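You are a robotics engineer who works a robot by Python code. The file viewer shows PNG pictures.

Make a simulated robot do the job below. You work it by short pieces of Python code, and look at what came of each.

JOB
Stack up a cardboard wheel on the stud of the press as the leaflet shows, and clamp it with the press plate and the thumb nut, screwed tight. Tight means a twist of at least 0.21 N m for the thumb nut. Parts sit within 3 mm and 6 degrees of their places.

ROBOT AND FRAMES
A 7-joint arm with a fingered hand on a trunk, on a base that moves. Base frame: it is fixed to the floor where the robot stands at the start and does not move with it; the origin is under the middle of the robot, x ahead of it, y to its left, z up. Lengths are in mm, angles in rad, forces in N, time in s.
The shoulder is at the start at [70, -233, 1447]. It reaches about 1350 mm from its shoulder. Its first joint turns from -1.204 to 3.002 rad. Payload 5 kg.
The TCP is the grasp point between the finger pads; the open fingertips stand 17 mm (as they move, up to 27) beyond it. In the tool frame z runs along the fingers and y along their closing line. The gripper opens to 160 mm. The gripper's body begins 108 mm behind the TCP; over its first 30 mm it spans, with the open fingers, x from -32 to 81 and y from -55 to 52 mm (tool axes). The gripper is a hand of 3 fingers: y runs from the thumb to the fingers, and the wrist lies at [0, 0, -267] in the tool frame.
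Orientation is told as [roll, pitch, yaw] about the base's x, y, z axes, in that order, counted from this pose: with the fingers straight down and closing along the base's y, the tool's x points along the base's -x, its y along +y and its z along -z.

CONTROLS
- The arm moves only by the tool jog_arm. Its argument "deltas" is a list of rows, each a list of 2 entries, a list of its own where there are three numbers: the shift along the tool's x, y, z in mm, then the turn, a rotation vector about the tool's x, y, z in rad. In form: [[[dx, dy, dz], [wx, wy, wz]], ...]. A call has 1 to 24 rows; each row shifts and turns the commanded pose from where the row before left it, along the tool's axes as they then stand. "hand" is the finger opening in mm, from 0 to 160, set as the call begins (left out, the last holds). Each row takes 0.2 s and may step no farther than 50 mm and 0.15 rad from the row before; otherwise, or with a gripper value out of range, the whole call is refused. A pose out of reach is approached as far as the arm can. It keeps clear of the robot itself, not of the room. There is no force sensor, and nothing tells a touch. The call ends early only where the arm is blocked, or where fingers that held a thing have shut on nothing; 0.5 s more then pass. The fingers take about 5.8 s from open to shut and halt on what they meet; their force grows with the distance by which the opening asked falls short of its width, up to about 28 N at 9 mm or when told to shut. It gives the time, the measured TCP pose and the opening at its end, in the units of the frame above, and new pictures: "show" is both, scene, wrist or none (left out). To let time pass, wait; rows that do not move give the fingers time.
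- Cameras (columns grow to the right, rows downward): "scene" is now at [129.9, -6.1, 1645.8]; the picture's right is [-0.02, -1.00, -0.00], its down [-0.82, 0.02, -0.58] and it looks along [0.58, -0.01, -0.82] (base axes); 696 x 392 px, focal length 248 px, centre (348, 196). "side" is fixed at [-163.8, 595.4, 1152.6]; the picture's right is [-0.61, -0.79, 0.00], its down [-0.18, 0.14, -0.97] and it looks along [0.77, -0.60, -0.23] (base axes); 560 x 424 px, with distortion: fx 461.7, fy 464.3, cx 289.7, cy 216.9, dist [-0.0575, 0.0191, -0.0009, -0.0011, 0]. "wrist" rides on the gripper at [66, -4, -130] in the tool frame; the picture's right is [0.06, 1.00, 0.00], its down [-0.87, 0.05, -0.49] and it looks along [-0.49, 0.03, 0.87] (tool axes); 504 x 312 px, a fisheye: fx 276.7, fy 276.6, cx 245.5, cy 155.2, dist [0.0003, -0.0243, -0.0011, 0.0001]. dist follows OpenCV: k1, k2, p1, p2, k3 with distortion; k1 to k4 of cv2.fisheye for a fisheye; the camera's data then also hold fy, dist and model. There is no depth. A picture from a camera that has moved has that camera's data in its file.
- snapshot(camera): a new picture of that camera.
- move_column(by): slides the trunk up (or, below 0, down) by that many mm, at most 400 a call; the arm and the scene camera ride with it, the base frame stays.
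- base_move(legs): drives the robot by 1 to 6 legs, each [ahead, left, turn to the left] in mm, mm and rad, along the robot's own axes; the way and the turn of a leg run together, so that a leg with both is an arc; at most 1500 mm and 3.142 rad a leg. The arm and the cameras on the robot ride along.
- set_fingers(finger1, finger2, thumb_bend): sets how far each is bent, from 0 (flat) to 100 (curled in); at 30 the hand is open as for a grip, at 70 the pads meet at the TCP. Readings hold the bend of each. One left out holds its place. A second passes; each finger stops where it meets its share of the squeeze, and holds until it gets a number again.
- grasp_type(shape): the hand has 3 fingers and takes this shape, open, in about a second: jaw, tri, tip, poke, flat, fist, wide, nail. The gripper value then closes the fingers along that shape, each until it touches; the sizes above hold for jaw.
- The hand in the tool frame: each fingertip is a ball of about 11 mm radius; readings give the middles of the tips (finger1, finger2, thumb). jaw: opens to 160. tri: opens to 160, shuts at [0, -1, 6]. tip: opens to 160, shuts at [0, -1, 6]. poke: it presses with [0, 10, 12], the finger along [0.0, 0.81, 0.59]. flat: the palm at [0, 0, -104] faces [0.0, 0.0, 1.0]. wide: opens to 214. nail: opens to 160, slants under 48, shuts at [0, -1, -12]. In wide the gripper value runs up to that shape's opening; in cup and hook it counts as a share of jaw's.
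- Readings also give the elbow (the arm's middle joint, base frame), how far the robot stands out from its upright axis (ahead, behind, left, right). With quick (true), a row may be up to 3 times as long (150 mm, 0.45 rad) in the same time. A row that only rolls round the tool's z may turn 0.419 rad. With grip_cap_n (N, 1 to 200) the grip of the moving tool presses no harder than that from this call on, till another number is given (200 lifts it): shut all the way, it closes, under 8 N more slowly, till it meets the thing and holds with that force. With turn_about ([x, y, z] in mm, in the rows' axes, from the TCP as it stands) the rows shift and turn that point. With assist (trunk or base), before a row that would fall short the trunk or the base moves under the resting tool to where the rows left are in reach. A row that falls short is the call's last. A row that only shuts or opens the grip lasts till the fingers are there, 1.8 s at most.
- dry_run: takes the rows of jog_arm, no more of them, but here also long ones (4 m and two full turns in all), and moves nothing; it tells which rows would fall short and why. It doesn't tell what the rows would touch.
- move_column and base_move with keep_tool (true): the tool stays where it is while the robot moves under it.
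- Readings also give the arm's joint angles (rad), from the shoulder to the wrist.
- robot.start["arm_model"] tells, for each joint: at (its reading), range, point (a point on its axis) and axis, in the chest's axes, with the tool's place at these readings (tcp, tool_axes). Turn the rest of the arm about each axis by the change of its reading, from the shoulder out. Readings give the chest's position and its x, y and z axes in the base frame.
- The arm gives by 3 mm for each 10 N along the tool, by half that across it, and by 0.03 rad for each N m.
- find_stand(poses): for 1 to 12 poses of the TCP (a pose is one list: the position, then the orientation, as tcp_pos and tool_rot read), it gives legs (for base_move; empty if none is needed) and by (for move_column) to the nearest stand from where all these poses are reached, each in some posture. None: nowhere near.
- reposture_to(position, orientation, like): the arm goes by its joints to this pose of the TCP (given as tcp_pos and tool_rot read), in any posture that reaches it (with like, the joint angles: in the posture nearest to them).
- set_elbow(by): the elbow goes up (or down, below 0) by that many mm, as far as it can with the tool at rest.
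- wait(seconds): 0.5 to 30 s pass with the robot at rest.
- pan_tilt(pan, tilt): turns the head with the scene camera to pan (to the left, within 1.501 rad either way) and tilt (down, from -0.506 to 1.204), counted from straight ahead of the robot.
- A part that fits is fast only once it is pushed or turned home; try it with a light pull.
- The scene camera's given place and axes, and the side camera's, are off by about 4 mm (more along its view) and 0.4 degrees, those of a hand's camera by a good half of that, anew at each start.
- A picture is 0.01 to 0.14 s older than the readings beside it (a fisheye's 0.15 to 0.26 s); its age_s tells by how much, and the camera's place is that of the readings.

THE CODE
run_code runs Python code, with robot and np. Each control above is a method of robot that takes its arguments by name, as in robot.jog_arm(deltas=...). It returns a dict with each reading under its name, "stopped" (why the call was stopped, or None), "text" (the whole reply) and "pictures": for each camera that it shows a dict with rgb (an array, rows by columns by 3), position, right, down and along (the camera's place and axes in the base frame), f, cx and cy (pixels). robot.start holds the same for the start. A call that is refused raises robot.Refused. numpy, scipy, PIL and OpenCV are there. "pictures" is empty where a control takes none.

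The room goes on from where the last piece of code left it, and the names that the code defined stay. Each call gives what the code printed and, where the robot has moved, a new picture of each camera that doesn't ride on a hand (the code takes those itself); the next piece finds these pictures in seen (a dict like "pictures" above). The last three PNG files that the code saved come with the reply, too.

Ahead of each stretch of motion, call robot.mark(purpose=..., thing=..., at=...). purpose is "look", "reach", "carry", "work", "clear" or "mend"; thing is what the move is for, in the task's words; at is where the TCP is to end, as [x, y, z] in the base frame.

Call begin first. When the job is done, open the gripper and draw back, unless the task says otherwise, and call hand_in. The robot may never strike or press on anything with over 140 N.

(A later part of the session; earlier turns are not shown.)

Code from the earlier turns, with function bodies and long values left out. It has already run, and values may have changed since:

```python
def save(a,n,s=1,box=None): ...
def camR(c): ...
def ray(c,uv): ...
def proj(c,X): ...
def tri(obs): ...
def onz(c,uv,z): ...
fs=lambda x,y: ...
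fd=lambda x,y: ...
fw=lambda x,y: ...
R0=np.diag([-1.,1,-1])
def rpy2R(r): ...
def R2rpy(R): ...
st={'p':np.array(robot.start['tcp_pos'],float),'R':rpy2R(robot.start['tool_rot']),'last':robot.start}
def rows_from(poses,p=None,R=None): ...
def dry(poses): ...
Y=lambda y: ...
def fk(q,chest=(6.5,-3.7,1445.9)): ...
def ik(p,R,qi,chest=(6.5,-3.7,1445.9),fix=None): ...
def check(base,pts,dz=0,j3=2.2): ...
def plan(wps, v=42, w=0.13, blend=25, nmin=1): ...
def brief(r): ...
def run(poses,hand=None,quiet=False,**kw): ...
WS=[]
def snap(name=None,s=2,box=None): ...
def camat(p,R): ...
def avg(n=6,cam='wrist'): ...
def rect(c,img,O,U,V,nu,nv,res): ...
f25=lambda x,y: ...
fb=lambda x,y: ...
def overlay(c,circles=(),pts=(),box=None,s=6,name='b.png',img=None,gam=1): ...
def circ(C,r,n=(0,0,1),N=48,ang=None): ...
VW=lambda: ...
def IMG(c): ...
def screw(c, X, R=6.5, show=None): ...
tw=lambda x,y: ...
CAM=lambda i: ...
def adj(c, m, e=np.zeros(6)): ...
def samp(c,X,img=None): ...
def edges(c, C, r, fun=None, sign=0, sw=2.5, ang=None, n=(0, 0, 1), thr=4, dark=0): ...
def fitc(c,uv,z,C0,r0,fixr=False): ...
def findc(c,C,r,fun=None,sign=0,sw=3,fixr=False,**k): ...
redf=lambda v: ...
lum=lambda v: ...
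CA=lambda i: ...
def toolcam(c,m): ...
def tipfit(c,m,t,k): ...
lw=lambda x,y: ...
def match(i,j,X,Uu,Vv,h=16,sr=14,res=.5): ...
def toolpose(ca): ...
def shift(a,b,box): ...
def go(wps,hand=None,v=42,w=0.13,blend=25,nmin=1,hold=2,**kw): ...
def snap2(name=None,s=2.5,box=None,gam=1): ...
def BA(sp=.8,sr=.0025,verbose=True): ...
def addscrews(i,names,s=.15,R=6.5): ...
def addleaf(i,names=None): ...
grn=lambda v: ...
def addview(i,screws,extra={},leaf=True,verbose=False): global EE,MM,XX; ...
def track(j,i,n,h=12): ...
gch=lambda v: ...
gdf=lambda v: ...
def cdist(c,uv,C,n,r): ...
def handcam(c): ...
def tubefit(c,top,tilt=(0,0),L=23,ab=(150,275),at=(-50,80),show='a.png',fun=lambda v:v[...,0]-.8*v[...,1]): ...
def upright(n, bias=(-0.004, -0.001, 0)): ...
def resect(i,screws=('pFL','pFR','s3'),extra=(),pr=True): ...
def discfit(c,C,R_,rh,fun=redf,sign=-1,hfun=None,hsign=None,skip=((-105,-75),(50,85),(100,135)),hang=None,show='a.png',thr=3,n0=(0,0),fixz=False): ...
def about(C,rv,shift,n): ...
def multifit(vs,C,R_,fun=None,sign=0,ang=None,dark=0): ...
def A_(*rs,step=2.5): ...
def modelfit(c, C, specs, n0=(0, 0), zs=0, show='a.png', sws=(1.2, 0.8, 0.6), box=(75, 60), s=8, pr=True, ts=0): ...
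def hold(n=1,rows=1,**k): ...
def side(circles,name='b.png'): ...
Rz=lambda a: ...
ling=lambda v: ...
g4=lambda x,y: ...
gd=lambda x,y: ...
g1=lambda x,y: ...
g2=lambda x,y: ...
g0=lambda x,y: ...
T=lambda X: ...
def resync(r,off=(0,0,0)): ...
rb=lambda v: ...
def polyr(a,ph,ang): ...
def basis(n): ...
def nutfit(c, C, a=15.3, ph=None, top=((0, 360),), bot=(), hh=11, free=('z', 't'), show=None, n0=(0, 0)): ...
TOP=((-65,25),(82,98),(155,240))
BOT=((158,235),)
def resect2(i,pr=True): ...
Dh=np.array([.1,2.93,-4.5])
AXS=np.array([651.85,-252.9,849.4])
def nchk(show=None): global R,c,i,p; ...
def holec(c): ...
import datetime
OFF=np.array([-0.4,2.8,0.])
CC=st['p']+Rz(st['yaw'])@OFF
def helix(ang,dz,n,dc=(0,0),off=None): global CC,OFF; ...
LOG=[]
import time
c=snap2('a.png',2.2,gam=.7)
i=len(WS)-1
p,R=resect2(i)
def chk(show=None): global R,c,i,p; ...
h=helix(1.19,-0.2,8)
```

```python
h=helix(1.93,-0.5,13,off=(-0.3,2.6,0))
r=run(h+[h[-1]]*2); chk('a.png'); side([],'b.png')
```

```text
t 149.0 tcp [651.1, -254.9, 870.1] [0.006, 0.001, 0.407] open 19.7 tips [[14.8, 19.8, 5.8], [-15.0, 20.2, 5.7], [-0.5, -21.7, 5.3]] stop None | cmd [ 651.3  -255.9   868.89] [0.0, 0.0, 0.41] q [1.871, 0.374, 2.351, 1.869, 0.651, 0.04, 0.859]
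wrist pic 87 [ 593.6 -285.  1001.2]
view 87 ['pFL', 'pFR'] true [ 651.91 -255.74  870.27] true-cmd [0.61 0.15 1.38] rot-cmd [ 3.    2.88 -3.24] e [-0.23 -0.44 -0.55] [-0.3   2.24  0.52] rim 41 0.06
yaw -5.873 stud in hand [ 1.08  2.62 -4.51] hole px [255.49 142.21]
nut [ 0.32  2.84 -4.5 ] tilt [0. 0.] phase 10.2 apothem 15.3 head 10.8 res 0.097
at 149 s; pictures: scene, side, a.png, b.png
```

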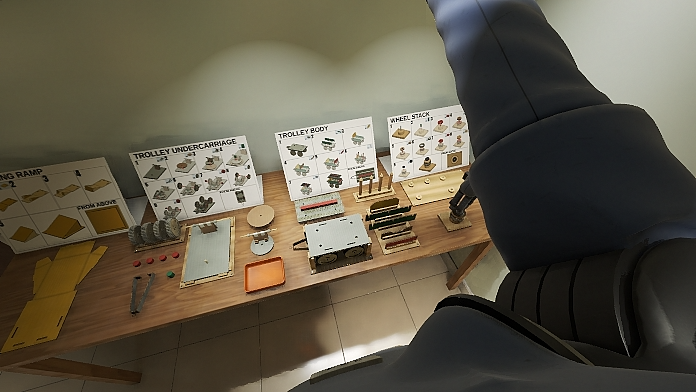

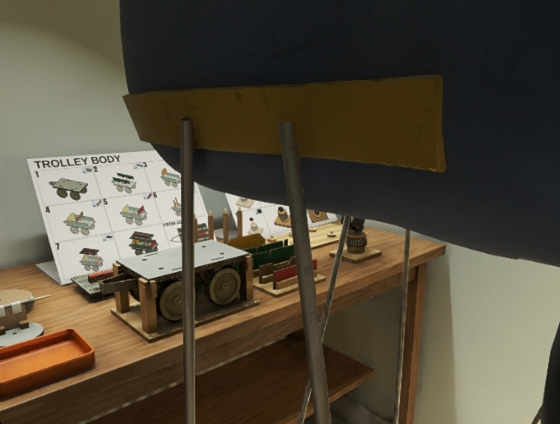

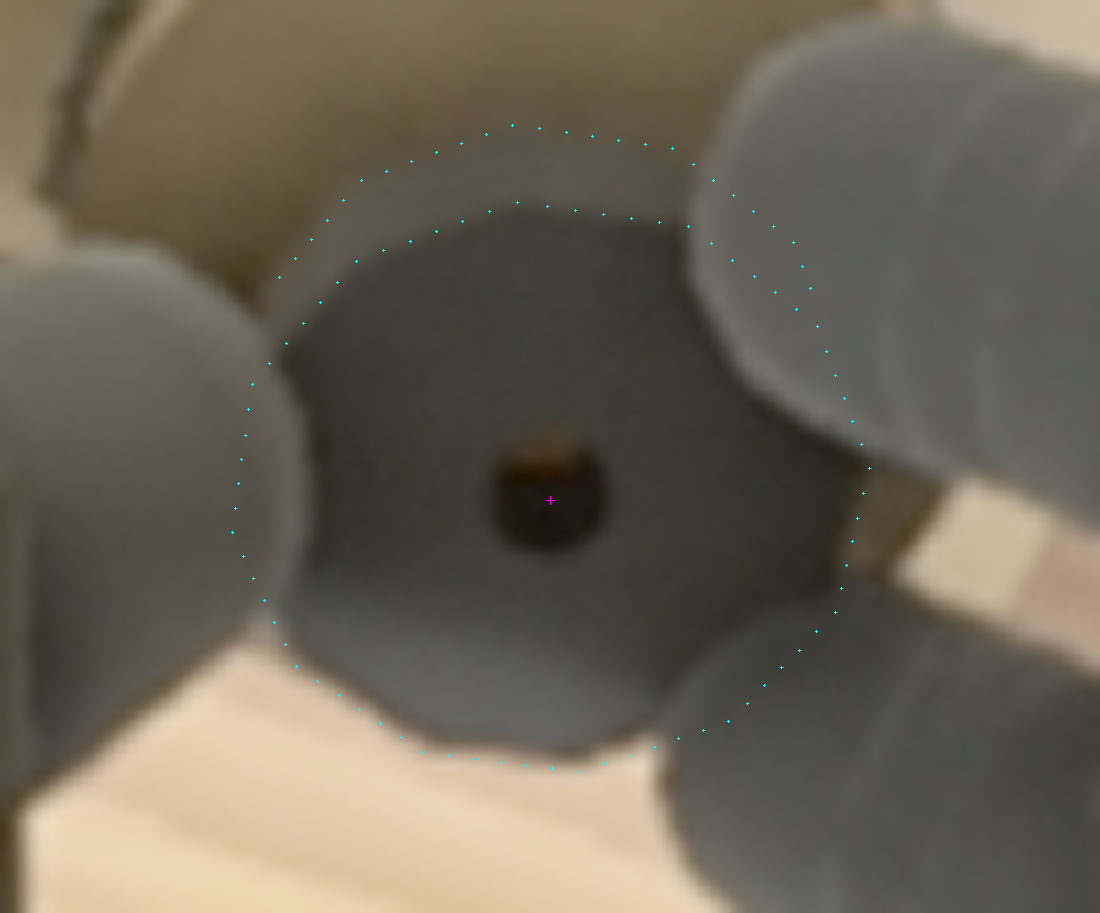

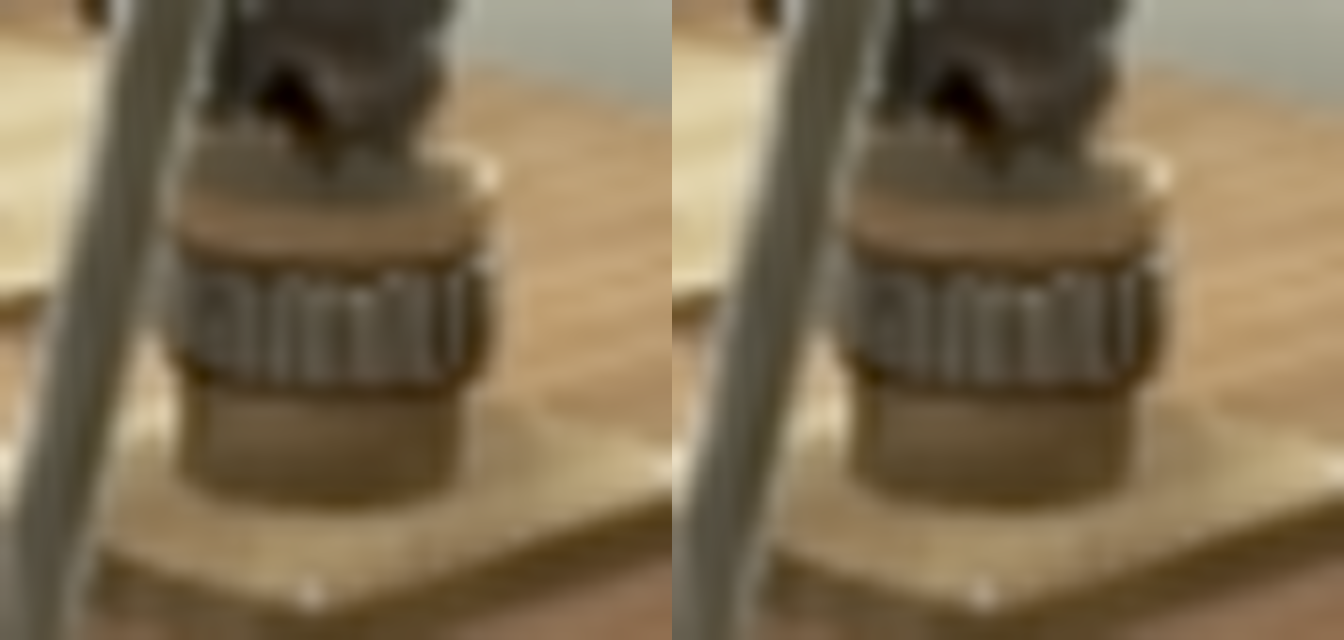

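```python
print(st['last']['text'])
h=helix(1.93,-0.4,13)
r=run(h+[h[-1]]*2); chk('a.png'); side([],'b.png');print(r['text'])
```

```text
time: 149.0
tcp_pos: [651.1, -254.9, 870.1]
tool_rot: [0.006, 0.001, 0.407]
opening: 19.7
shape: tip
bend: [66.0, 66.0, 65.0]
fingertips: [[14.8, 19.8, 5.8], [-15.0, 20.2, 5.7], [-0.5, -21.7, 5.3]]
joint angles: [1.871, 0.374, 2.351, 1.869, 0.651, 0.04, 0.859]
elbow: [670.2, 11.6, 1573.3]
joints allow a turn about the tool's z of: [2.269, -4.014]
trunk travel left (down, up): [-839.0, 101.0]
robot x, y, heading: [-3.4, 304.4, 0.269]
stands out: [669.0, 280.0, 280.0, 790.0]
chest position: [4.7, 298.2, 1446.1]
chest axes: [[0.9635, 0.2677, -0.004], [-0.2677, 0.9635, 0.0047], [0.0051, -0.0034, 1.0]]
head pan, tilt: [-0.449, 0.852]
t 152.1 tcp [648.0, -252.8, 870.3] [0.001, 0.002, -1.526] open 19.8 tips [[14.8, 19.8, 5.8], [-15.0, 20.2, 5.7], [-0.5, -21.7, 5.3]] stop None | cmd [ 647.41 -254.06  868.49] [0.0, 0.0, -1.52] q [1.927, 0.431, 2.416, 1.883, 0.541, 0.052, 2.745]
wrist pic 88 [ 640.  -187.1 1000.2]
view 88 ['pFL', 'pBL'] true [ 648.13 -252.92  869.29] true-cmd [0.72 1.14 0.8 ] rot-cmd [ 2.39 -1.7  -3.92] e [ 1.23 -0.68 -0.47] [ 1.51 -0.46  3.92] rim 22 0.08
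yaw -7.803 stud in hand [ 0.16  3.71 -4.51] hole px [255.52 141.68]
nut [ 0.07  2.78 -4.5 ] tilt [ 0. -0.] phase 9.4 apothem 15.3 head 10.8 res 0.054
time: 152.1
tcp_pos: [648.0, -252.8, 870.3]
tool_rot: [0.001, 0.002, -1.526]
opening: 19.8
shape: tip
bend: [66.0, 66.0, 65.0]
fingertips: [[14.8, 19.8, 5.8], [-15.0, 20.2, 5.7], [-0.5, -21.7, 5.3]]
joint angles: [1.927, 0.431, 2.416, 1.883, 0.541, 0.052, 2.745]
elbow: [657.3, -24.9, 1597.4]
joints allow a turn about the tool's z of: [0.349, -5.934]
trunk travel left (down, up): [-839.0, 101.0]
robot x, y, heading: [-3.4, 304.4, 0.269]
stands out: [649.0, 280.0, 280.0, 781.0]
chest position: [5.7, 298.4, 1449.3]
chest axes: [[0.9635, 0.2677, -0.0038], [-0.2677, 0.9635, 0.0047], [0.0049, -0.0035, 1.0]]
head pan, tilt: [-0.449, 0.852]
at 152 s; pictures: scene, side, a.png, b.png
```

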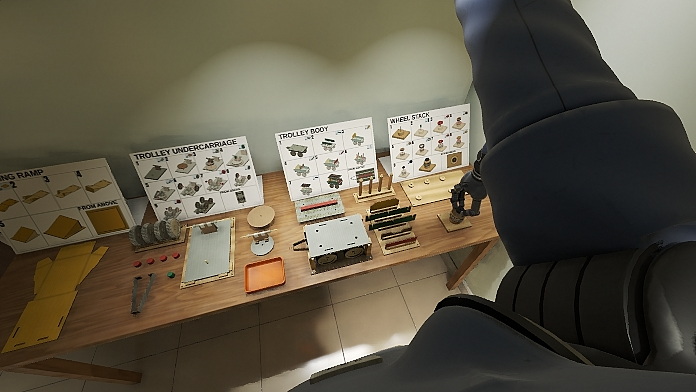

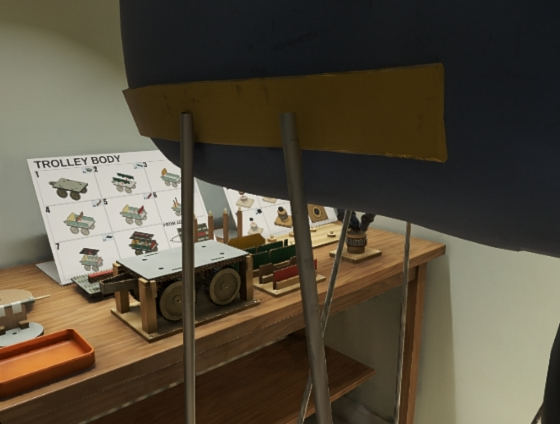

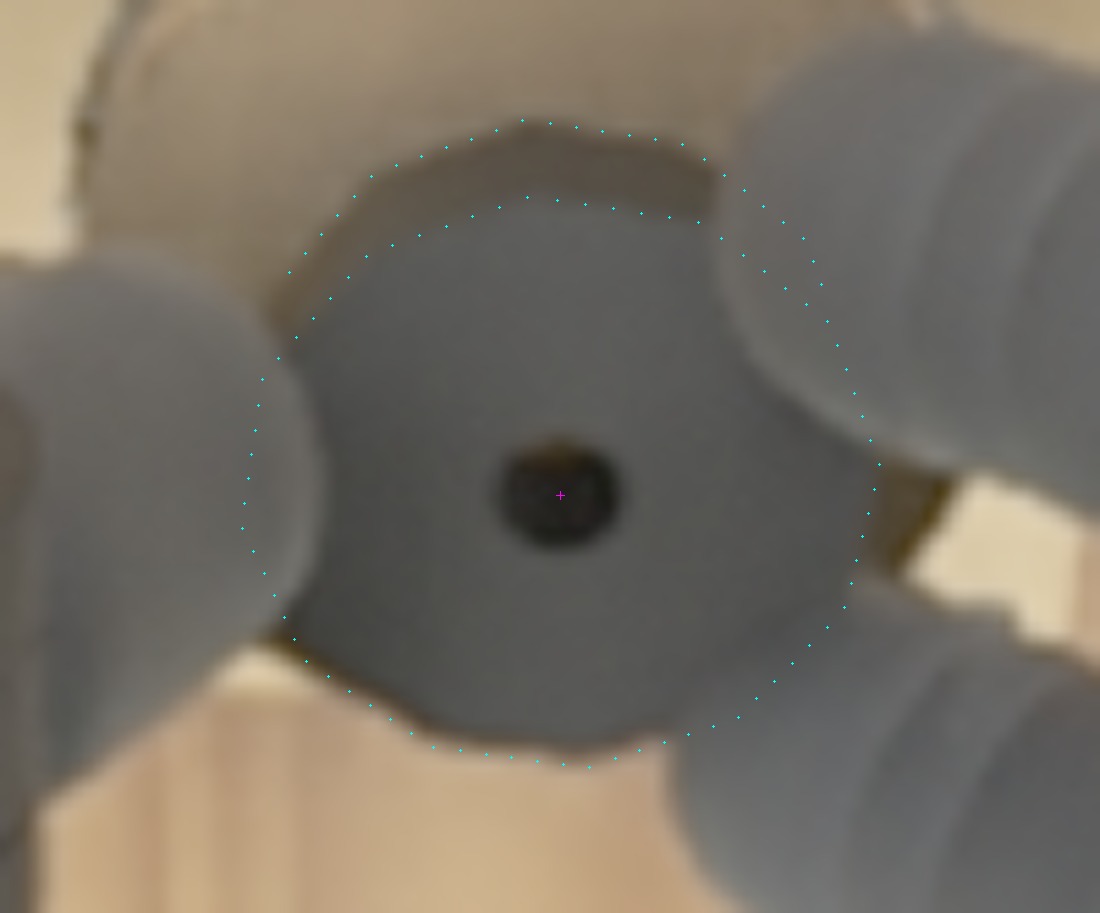

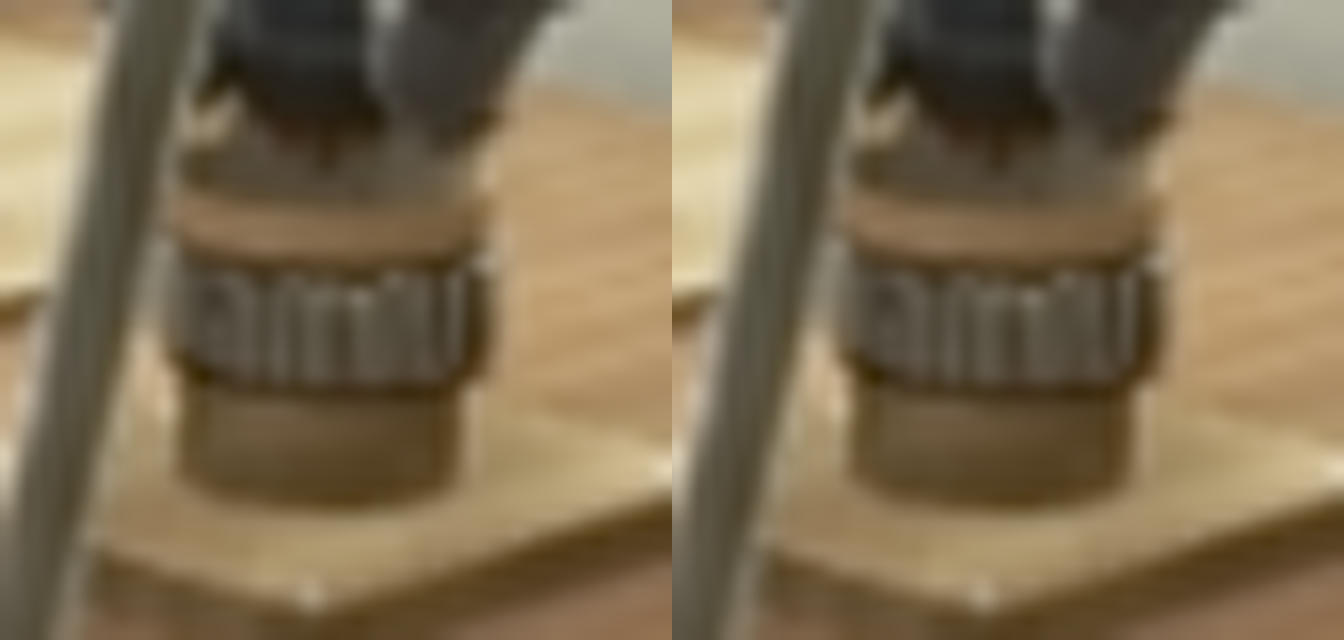

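```python
def rollback(ang,hand=38,dz=0.,dc=(0,0)):
    global CC
    p0=st['p'].copy();y0=st['yaw'];n=int(np.ceil((ang-0.14)/0.415))
    poses=[(p0,st['R'])]+[(p0,Y(y0+(ang-0.14)*k/n)) for k in range(1,n+1)]
    CC=np.r_[CC[:2]+dc,p0[2]+dz];y=y0+ang;e=(CC-Rz(y)@OFF,Y(y));poses+=[e,e,e]
    rows=rows_from(poses)
    for k in range(n+1):
        rows[k][0]=[0.,0.,0.];rows[k][1][0]=rows[k][1][1]=0.
    rows[0][1]=[0.,0.,0.]
    r=robot.jog_arm(deltas=rows[:1],hand=float(hand));print('opened',r['time'],r['opening'],r['tcp_pos'],r['tool_rot'])
    if r['opening']<hand-3: st['last']=r;print('not open');return r
    r=robot.jog_arm(deltas=rows[1:]);st['last']=r
    if r['stopped']: print('STOPPED',r['text']);return r
    st['p'],st['R']=e;st['yaw']=y;brief(r);return r
r=rollback(np.radians(330),dz=0.3)
chk('a.png'); side([],'b.png');print(r['text'])
```

```text
opened 153.5 37.9 [647.4, -252.5, 869.3] [0.0, 0.001, -1.525]
t 157.2 tcp [646.7, -252.2, 870.0] [0.002, -0.002, -2.041] open 37.9 tips [[15.4, 30.3, 6.2], [-14.6, 28.7, 5.8], [-0.1, -31.7, 4.8]] stop None | cmd [ 647.54 -252.71  868.79] [0.0, 0.0, -2.044] q [1.398, 0.086, 1.878, 1.822, 1.325, -0.244, -2.733]
wrist pic 89 [ 674.1 -191.   999.9]
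view 89 ['pFL', 'pBL'] true [ 648.21 -252.53  868.96] true-cmd [0.67 0.18 0.17] rot-cmd [-2.33  1.89  2.77] e [ 0.9  -1.03 -0.83] [-0.69  0.71  1.98] rim 34 -0.09
yaw -2.044 stud in hand [-1.33  3.41 -4.49] hole px [256.25 139.05]
nut [-1.55  3.06 -4.5 ] tilt [ 0. -0.] phase 10.7 apothem 15.3 head 10.8 res 0.049
time: 157.2
tcp_pos: [646.7, -252.2, 870.0]
tool_rot: [0.002, -0.002, -2.041]
opening: 37.9
shape: tip
bend: [60.0, 61.0, 61.0]
fingertips: [[15.4, 30.3, 6.2], [-14.6, 28.7, 5.8], [-0.1, -31.7, 4.8]]
joint angles: [1.398, 0.086, 1.878, 1.822, 1.325, -0.244, -2.733]
elbow: [673.0, 164.7, 1340.9]
joints allow a turn about the tool's z of: [6.109, -0.175]
trunk travel left (down, up): [-839.0, 101.0]
robot x, y, heading: [-3.4, 304.4, 0.269]
stands out: [708.0, 280.0, 280.0, 781.0]
chest position: [5.5, 298.9, 1447.4]
chest axes: [[0.9635, 0.2677, -0.0044], [-0.2677, 0.9635, 0.0044], [0.0054, -0.0031, 1.0]]
head pan, tilt: [-0.449, 0.852]
at 157 s; pictures: scene, side, a.png, b.png
```

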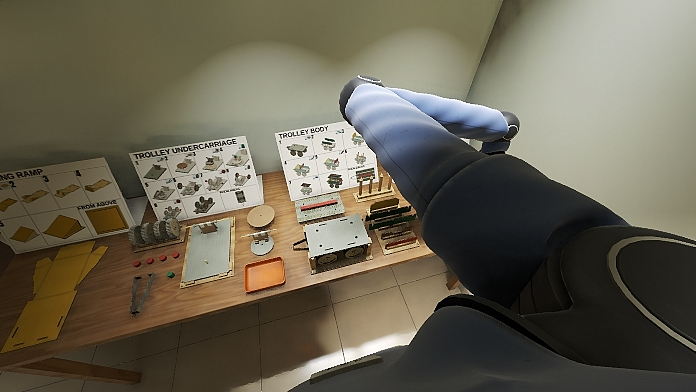

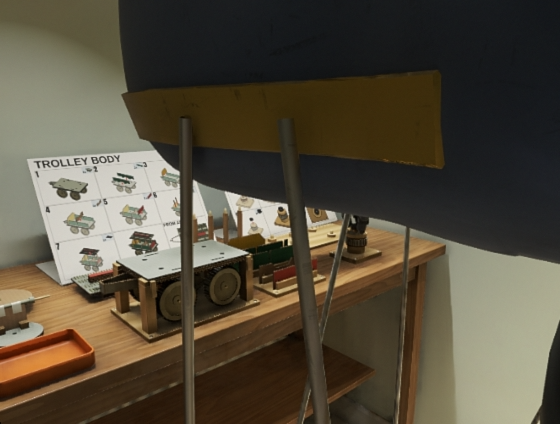

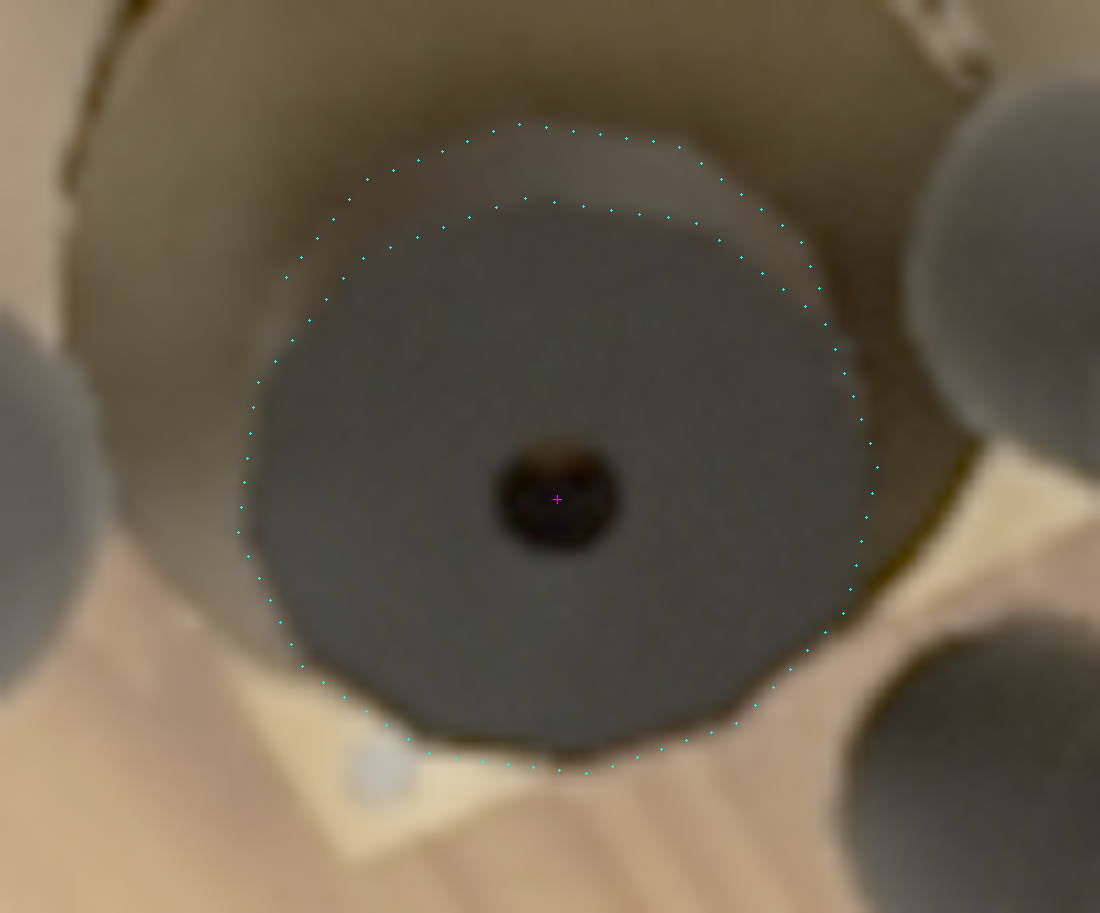

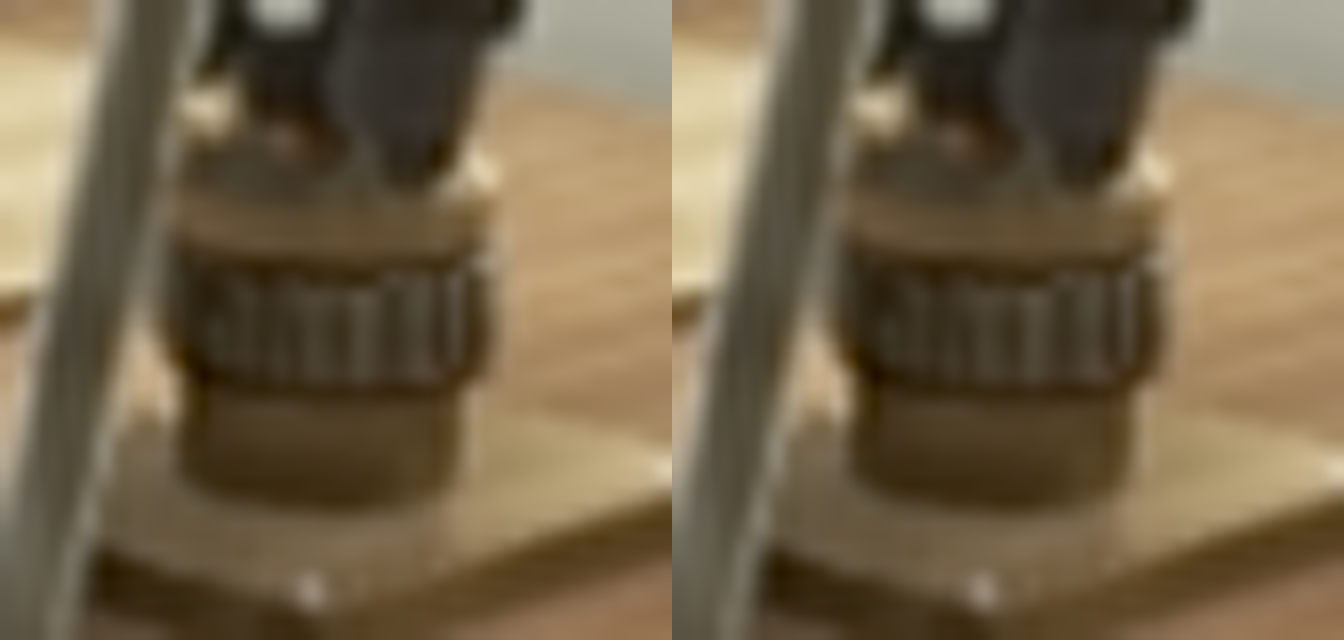

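```python
o=nutfit(handcam(WS[89]),np.array([-1.55,3.06,-4.5]),top=((0,360),),bot=(),hh=10.8,free=('z',));print('top',WS[89]['p']+WS[89]['R']@R0@o[0])
h=helix(0,0,1,dc=(0.7,0.4))
r=run(h*5,hand=0,grip_cap_n=11)
chk()
h=helix(2.88,-0.8,20)
r=run(h+[h[-1]]*2); chk('a.png'); side([],'b.png')
```

```text
nut [-1.79  3.11 -4.16] tilt [0. 0.] phase 8.5 apothem 15.3 head 10.8 res 0.075
top [ 651.79 -252.36  864.79]
t 159.2 tcp [647.8, -252.1, 870.5] [0.002, -0.001, -2.047] open 22.2 tips [[15.5, 20.0, 6.7], [-15.1, 20.9, 6.3], [0.4, -23.2, 4.7]] stop None | cmd [ 648.24 -252.31  868.79] [0.0, 0.0, -2.044] q [1.415, 0.091, 1.895, 1.822, 1.302, -0.232, -2.731]
wrist pic 90 [ 674.9 -190.6  999.8]
view 90 ['pFL', 'pBL'] true [ 649.72 -251.29  868.65] true-cmd [ 1.48  1.02 -0.13] rot-cmd [-2.59  2.66 -0.78] e [ 1.92 -0.25 -1.07] [-0.19  1.07  2.26] rim 38 -0.07
yaw -2.044 stud in hand [ 0.45  2.63 -4.5 ] hole px [254.79 141.9 ]
nut [ 0.22  2.37 -4.5 ] tilt [0. 0.] phase 9.2 apothem 15.3 head 10.8 res 0.075
t 163.8 tcp [652.9, -252.7, 869.1] [-0.001, 0.001, 1.361] open 21.7 tips [[15.5, 20.0, 6.7], [-15.1, 20.9, 6.3], [0.7, -20.4, 3.2]] stop None | cmd [ 653.3  -253.48  867.99] [0.0, 0.0, 1.36] q [1.731, 0.258, 2.218, 1.854, 0.866, -0.035, 0.002]
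wrist pic 91 [ 643.6 -317.5  998.3]
view 91 ['pFR', 'pBR'] true [ 654.05 -253.84  868.02] true-cmd [ 0.75 -0.36  0.04] rot-cmd [-2.   -0.7   0.41] e [ 0.13 -1.09  0.15] [-2.46  1.55 -1.31] rim 34 0.14
yaw -4.924 stud in hand [ 0.47  2.35 -4.5 ] hole px [255.89 141.75]
nut [ 0.09  3.01 -4.5 ] tilt [-0. -0.] phase 13.8 apothem 15.3 head 10.8 res 0.04
at 164 s; pictures: scene, side, a.png, b.png
```

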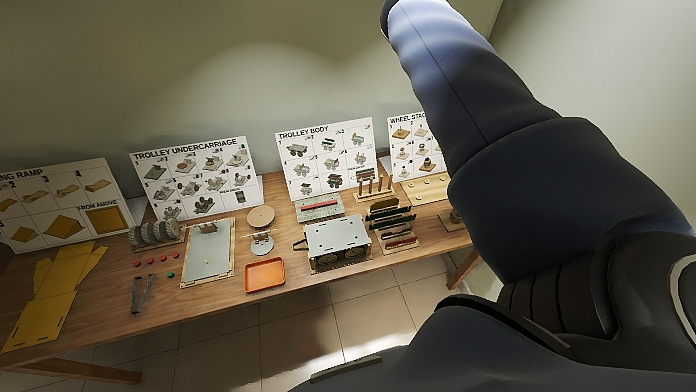

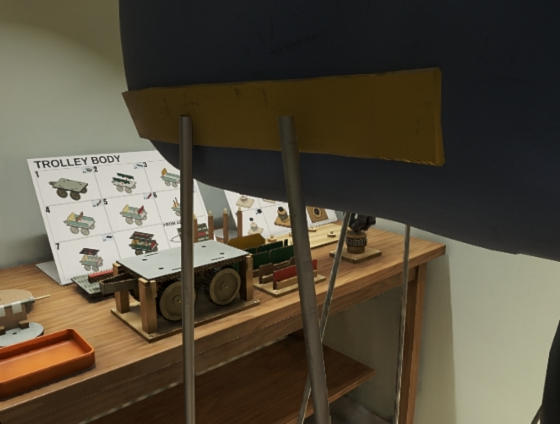

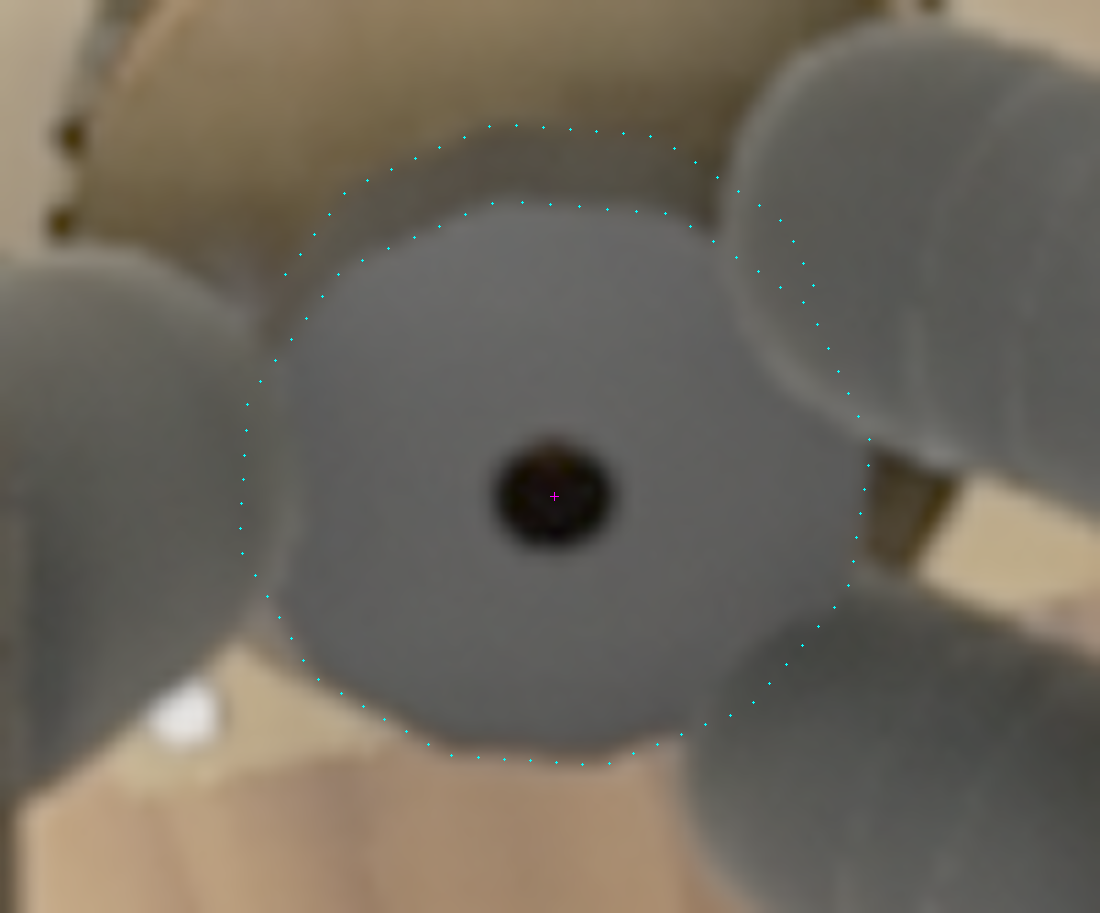

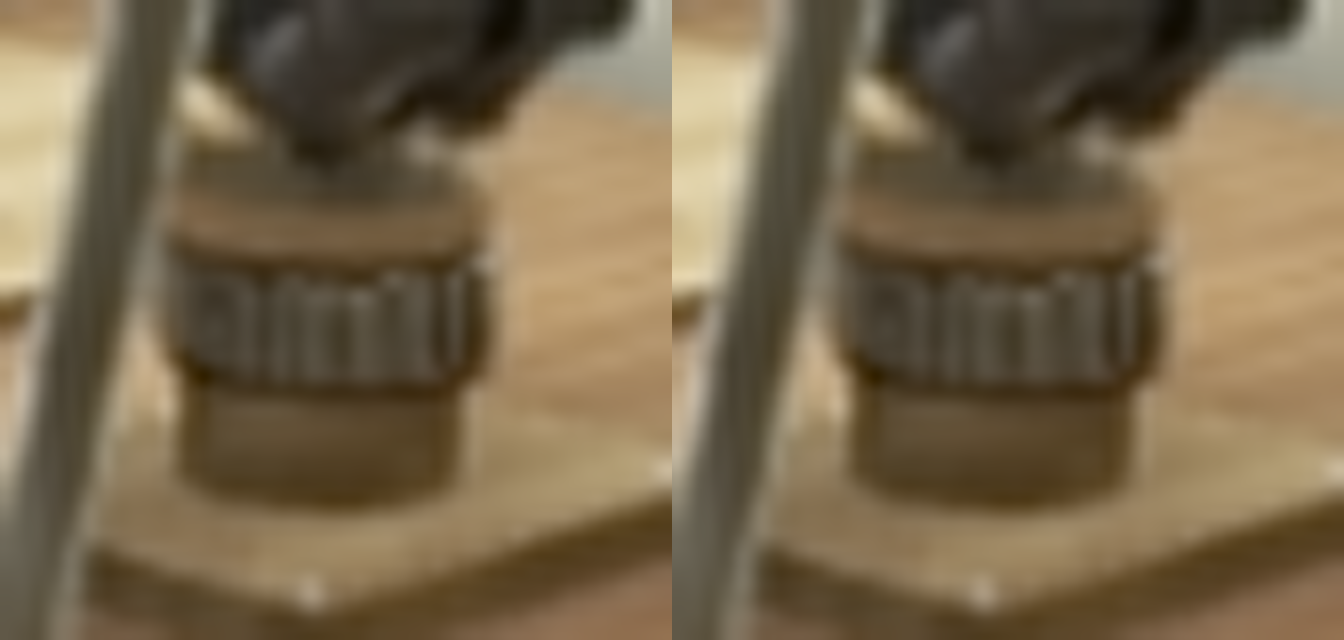

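```python
h=helix(0.28,-0.05,2)
r=run(h+[h[-1]]*2); chk('a.png')
```

```text
t 164.7 tcp [653.0, -253.1, 868.8] [0.002, -0.002, 1.082] open 21.7 tips [[15.5, 20.0, 6.7], [-15.1, 20.9, 6.3], [-0.2, -21.8, 4.0]] stop None | cmd [ 653.13 -254.19  867.94] [0.0, 0.0, 1.08] q [1.761, 0.286, 2.253, 1.854, 0.817, -0.014, 0.262]
wrist pic 92 [ 626.1 -313.4  999.2]
view 92 ['pFR', 'pBR', 'tFR'] true [ 654.09 -254.74  868.32] true-cmd [ 0.96 -0.55  0.39] rot-cmd [2.56 1.26 1.57] e [ 0.43 -1.35 -0.69] [-1.49  1.11 -1.6 ] rim 33 0.09
yaw -5.204 stud in hand [ 0.56  2.83 -4.51] hole px [255.89 141.95]
nut [ 0.22  3.01 -4.5 ] tilt [-0. -0.] phase 12.8 apothem 15.3 head 10.8 res 0.054
at 165 s; pictures: scene, side, a.png
```

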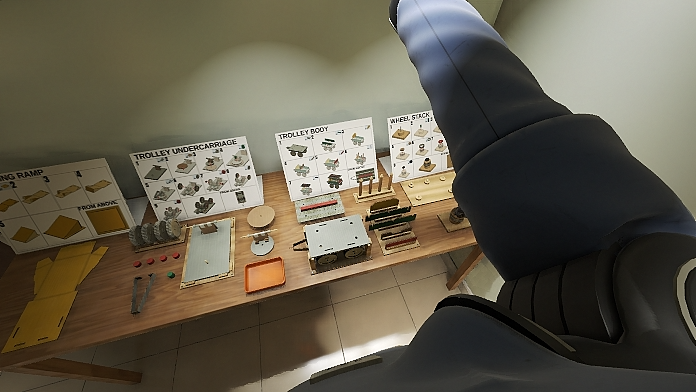

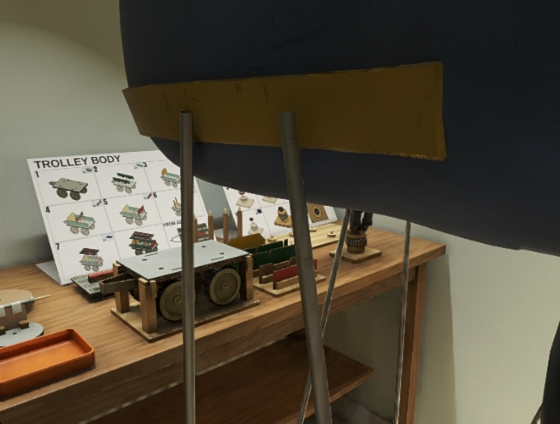

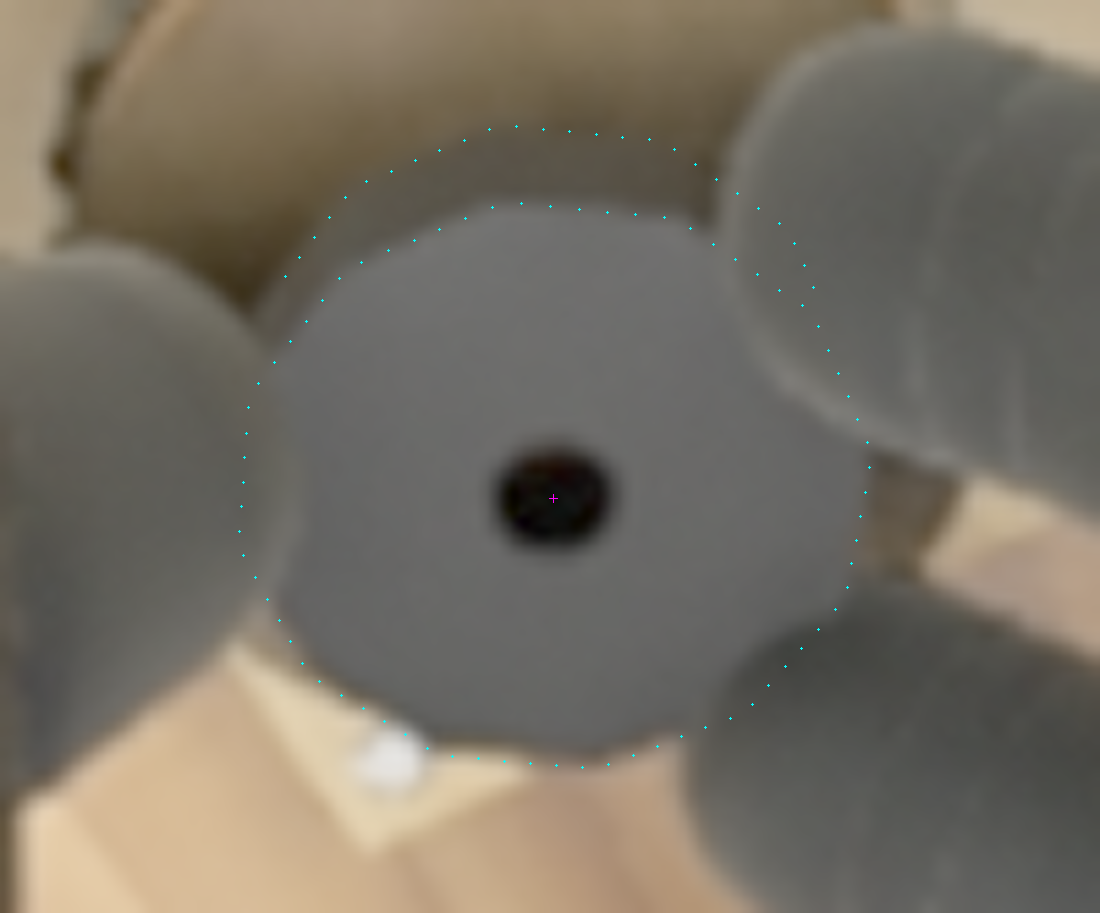

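```python
h=helix(2.6,-0.55,18)
r=run(h+[h[-1]]*2); chk('a.png'); side([],'b.png')
```

```text
t 169.2 tcp [647.1, -252.5, 868.9] [-0.005, 0.002, -1.519] open 21.6 tips [[15.5, 20.0, 6.7], [-15.1, 20.9, 6.3], [-0.3, -21.6, 4.7]] stop None | cmd [ 648.11 -253.66  867.39] [0.0, 0.0, -1.52] q [1.943, 0.445, 2.433, 1.883, 0.51, 0.063, 2.728]
wrist pic 93 [ 641.7 -186.8  998.6]
view 93 ['pFL', 'pBL'] true [ 648.63 -253.06  868.52] true-cmd [0.52 0.61 1.13] rot-cmd [ 3.78  3.45 -1.58] e [ 0.58 -1.3   0.48] [ 1.84 -1.23 -1.05] rim 15 0.33
yaw -7.804 stud in hand [ 0.02  3.24 -4.49] hole px [255.29 141.69]
nut [-0.09  2.59 -4.5 ] tilt [0. 0.] phase 16.1 apothem 15.3 head 10.8 res 0.1
at 169 s; pictures: scene, side, a.png, b.png
```

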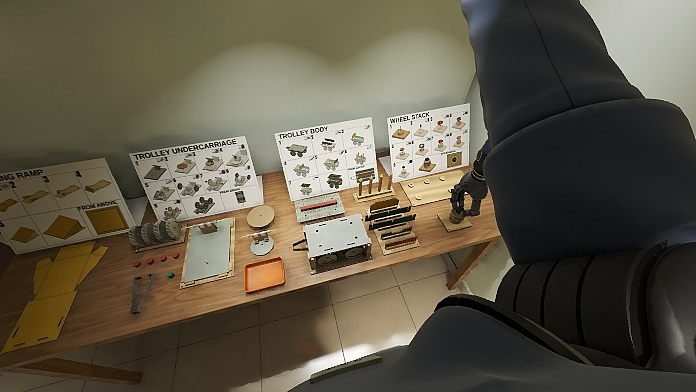

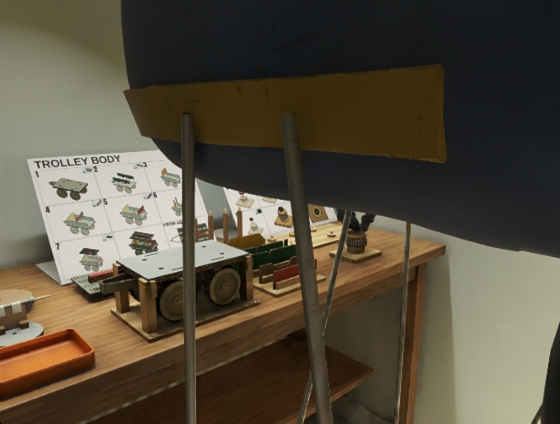

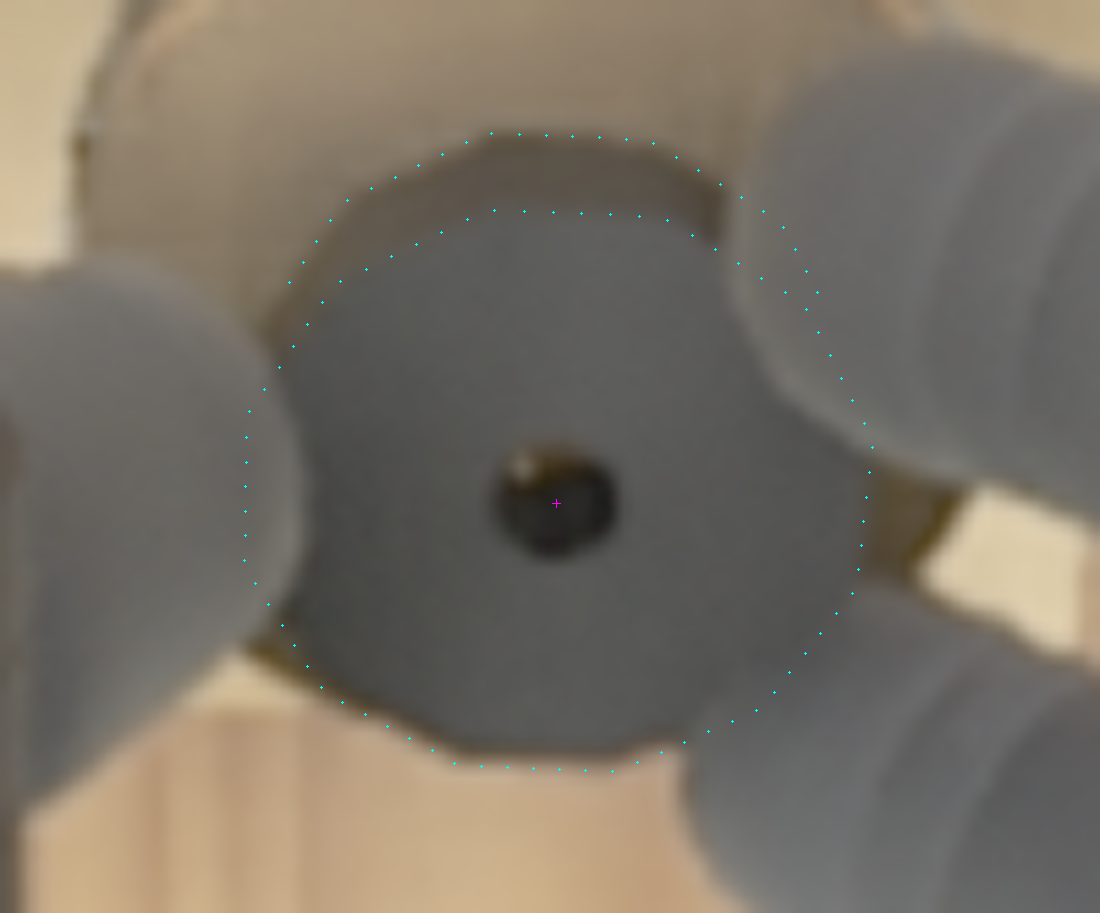

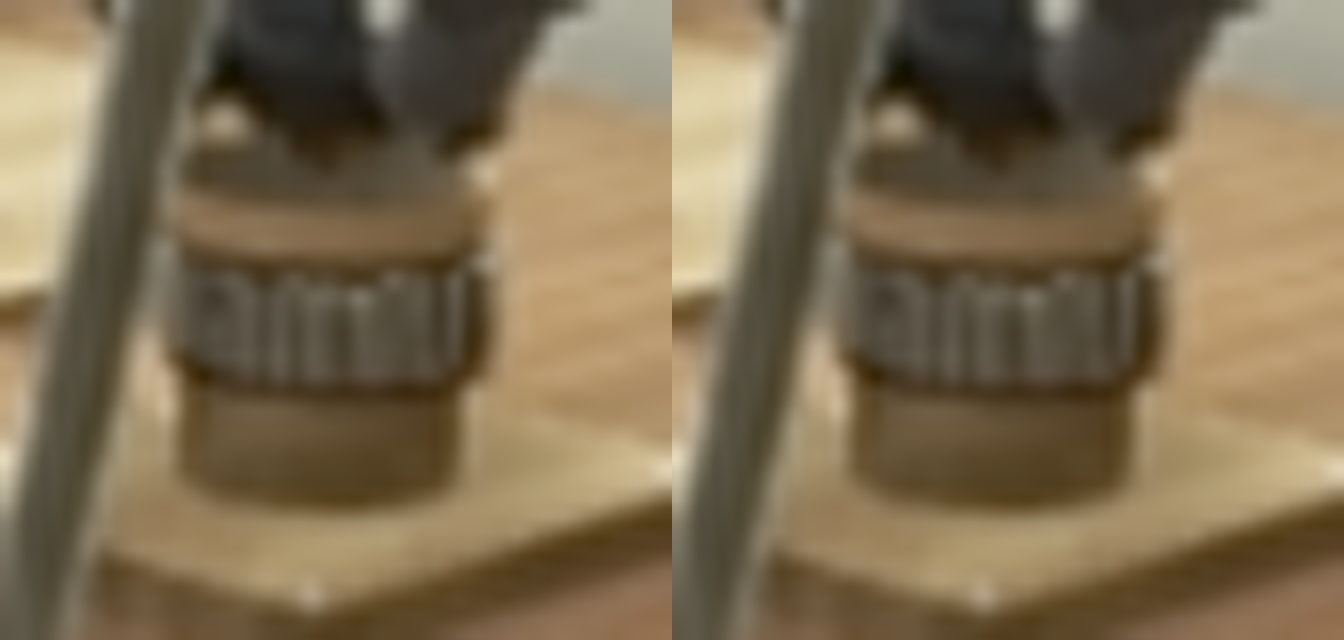

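```python
r=rollback(np.radians(330),dz=0.2)
chk('a.png'); side([],'b.png')
def nuttop(k):
    o=nutfit(handcam(WS[k]),LOG[-1][6][0],top=((0,360),),bot=(),hh=10.8,free=('z',));T=WS[k]['p']+WS[k]['R']@R0@o[0]
    ca=CA(k);d=T-ca['position'];t=((AXS[:2]-ca['position'][:2])@d[:2])/(d[:2]@d[:2]);print('top',T,'on the axis',ca['position']+t*d)
nuttop(i)
```

```text
opened 171.1 37.1 [648.6, -252.8, 869.8] [-0.003, 0.004, -1.521]
t 175.1 tcp [647.9, -251.9, 869.9] [-0.004, -0.002, -2.045] open 37.3 tips [[14.5, 28.9, 5.6], [-15.2, 28.0, 6.2], [-0.3, -31.1, 5.2]] stop None | cmd [ 648.24 -252.31  867.59] [0.0, 0.0, -2.044] q [1.407, 0.089, 1.888, 1.817, 1.314, -0.232, -2.73]
wrist pic 94 [ 675.1 -190.9 1000.2]
view 94 ['pFL', 'pBL'] true [ 649.06 -252.13  869.07] true-cmd [0.82 0.19 1.48] rot-cmd [ 0.12  6.41 -1.5 ] e [ 1.62 -1.17 -1.  ] [-1.98  0.91  1.33] rim 31 -0.14
yaw -2.044 stud in hand [-0.6   2.86 -4.48] hole px [255.16 139.37]
nut [-1.33  2.52 -4.5 ] tilt [0. 0.] phase 17.0 apothem 15.3 head 10.8 res 0.102
nut [-0.77  2.53 -5.75] tilt [ 0. -0.] phase 15.4 apothem 15.3 head 10.8 res 0.079
top [ 651.62 -252.6   863.3 ] on the axis [ 651.56 -252.79  862.89]
at 175 s; pictures: scene, side, a.png, b.png
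```

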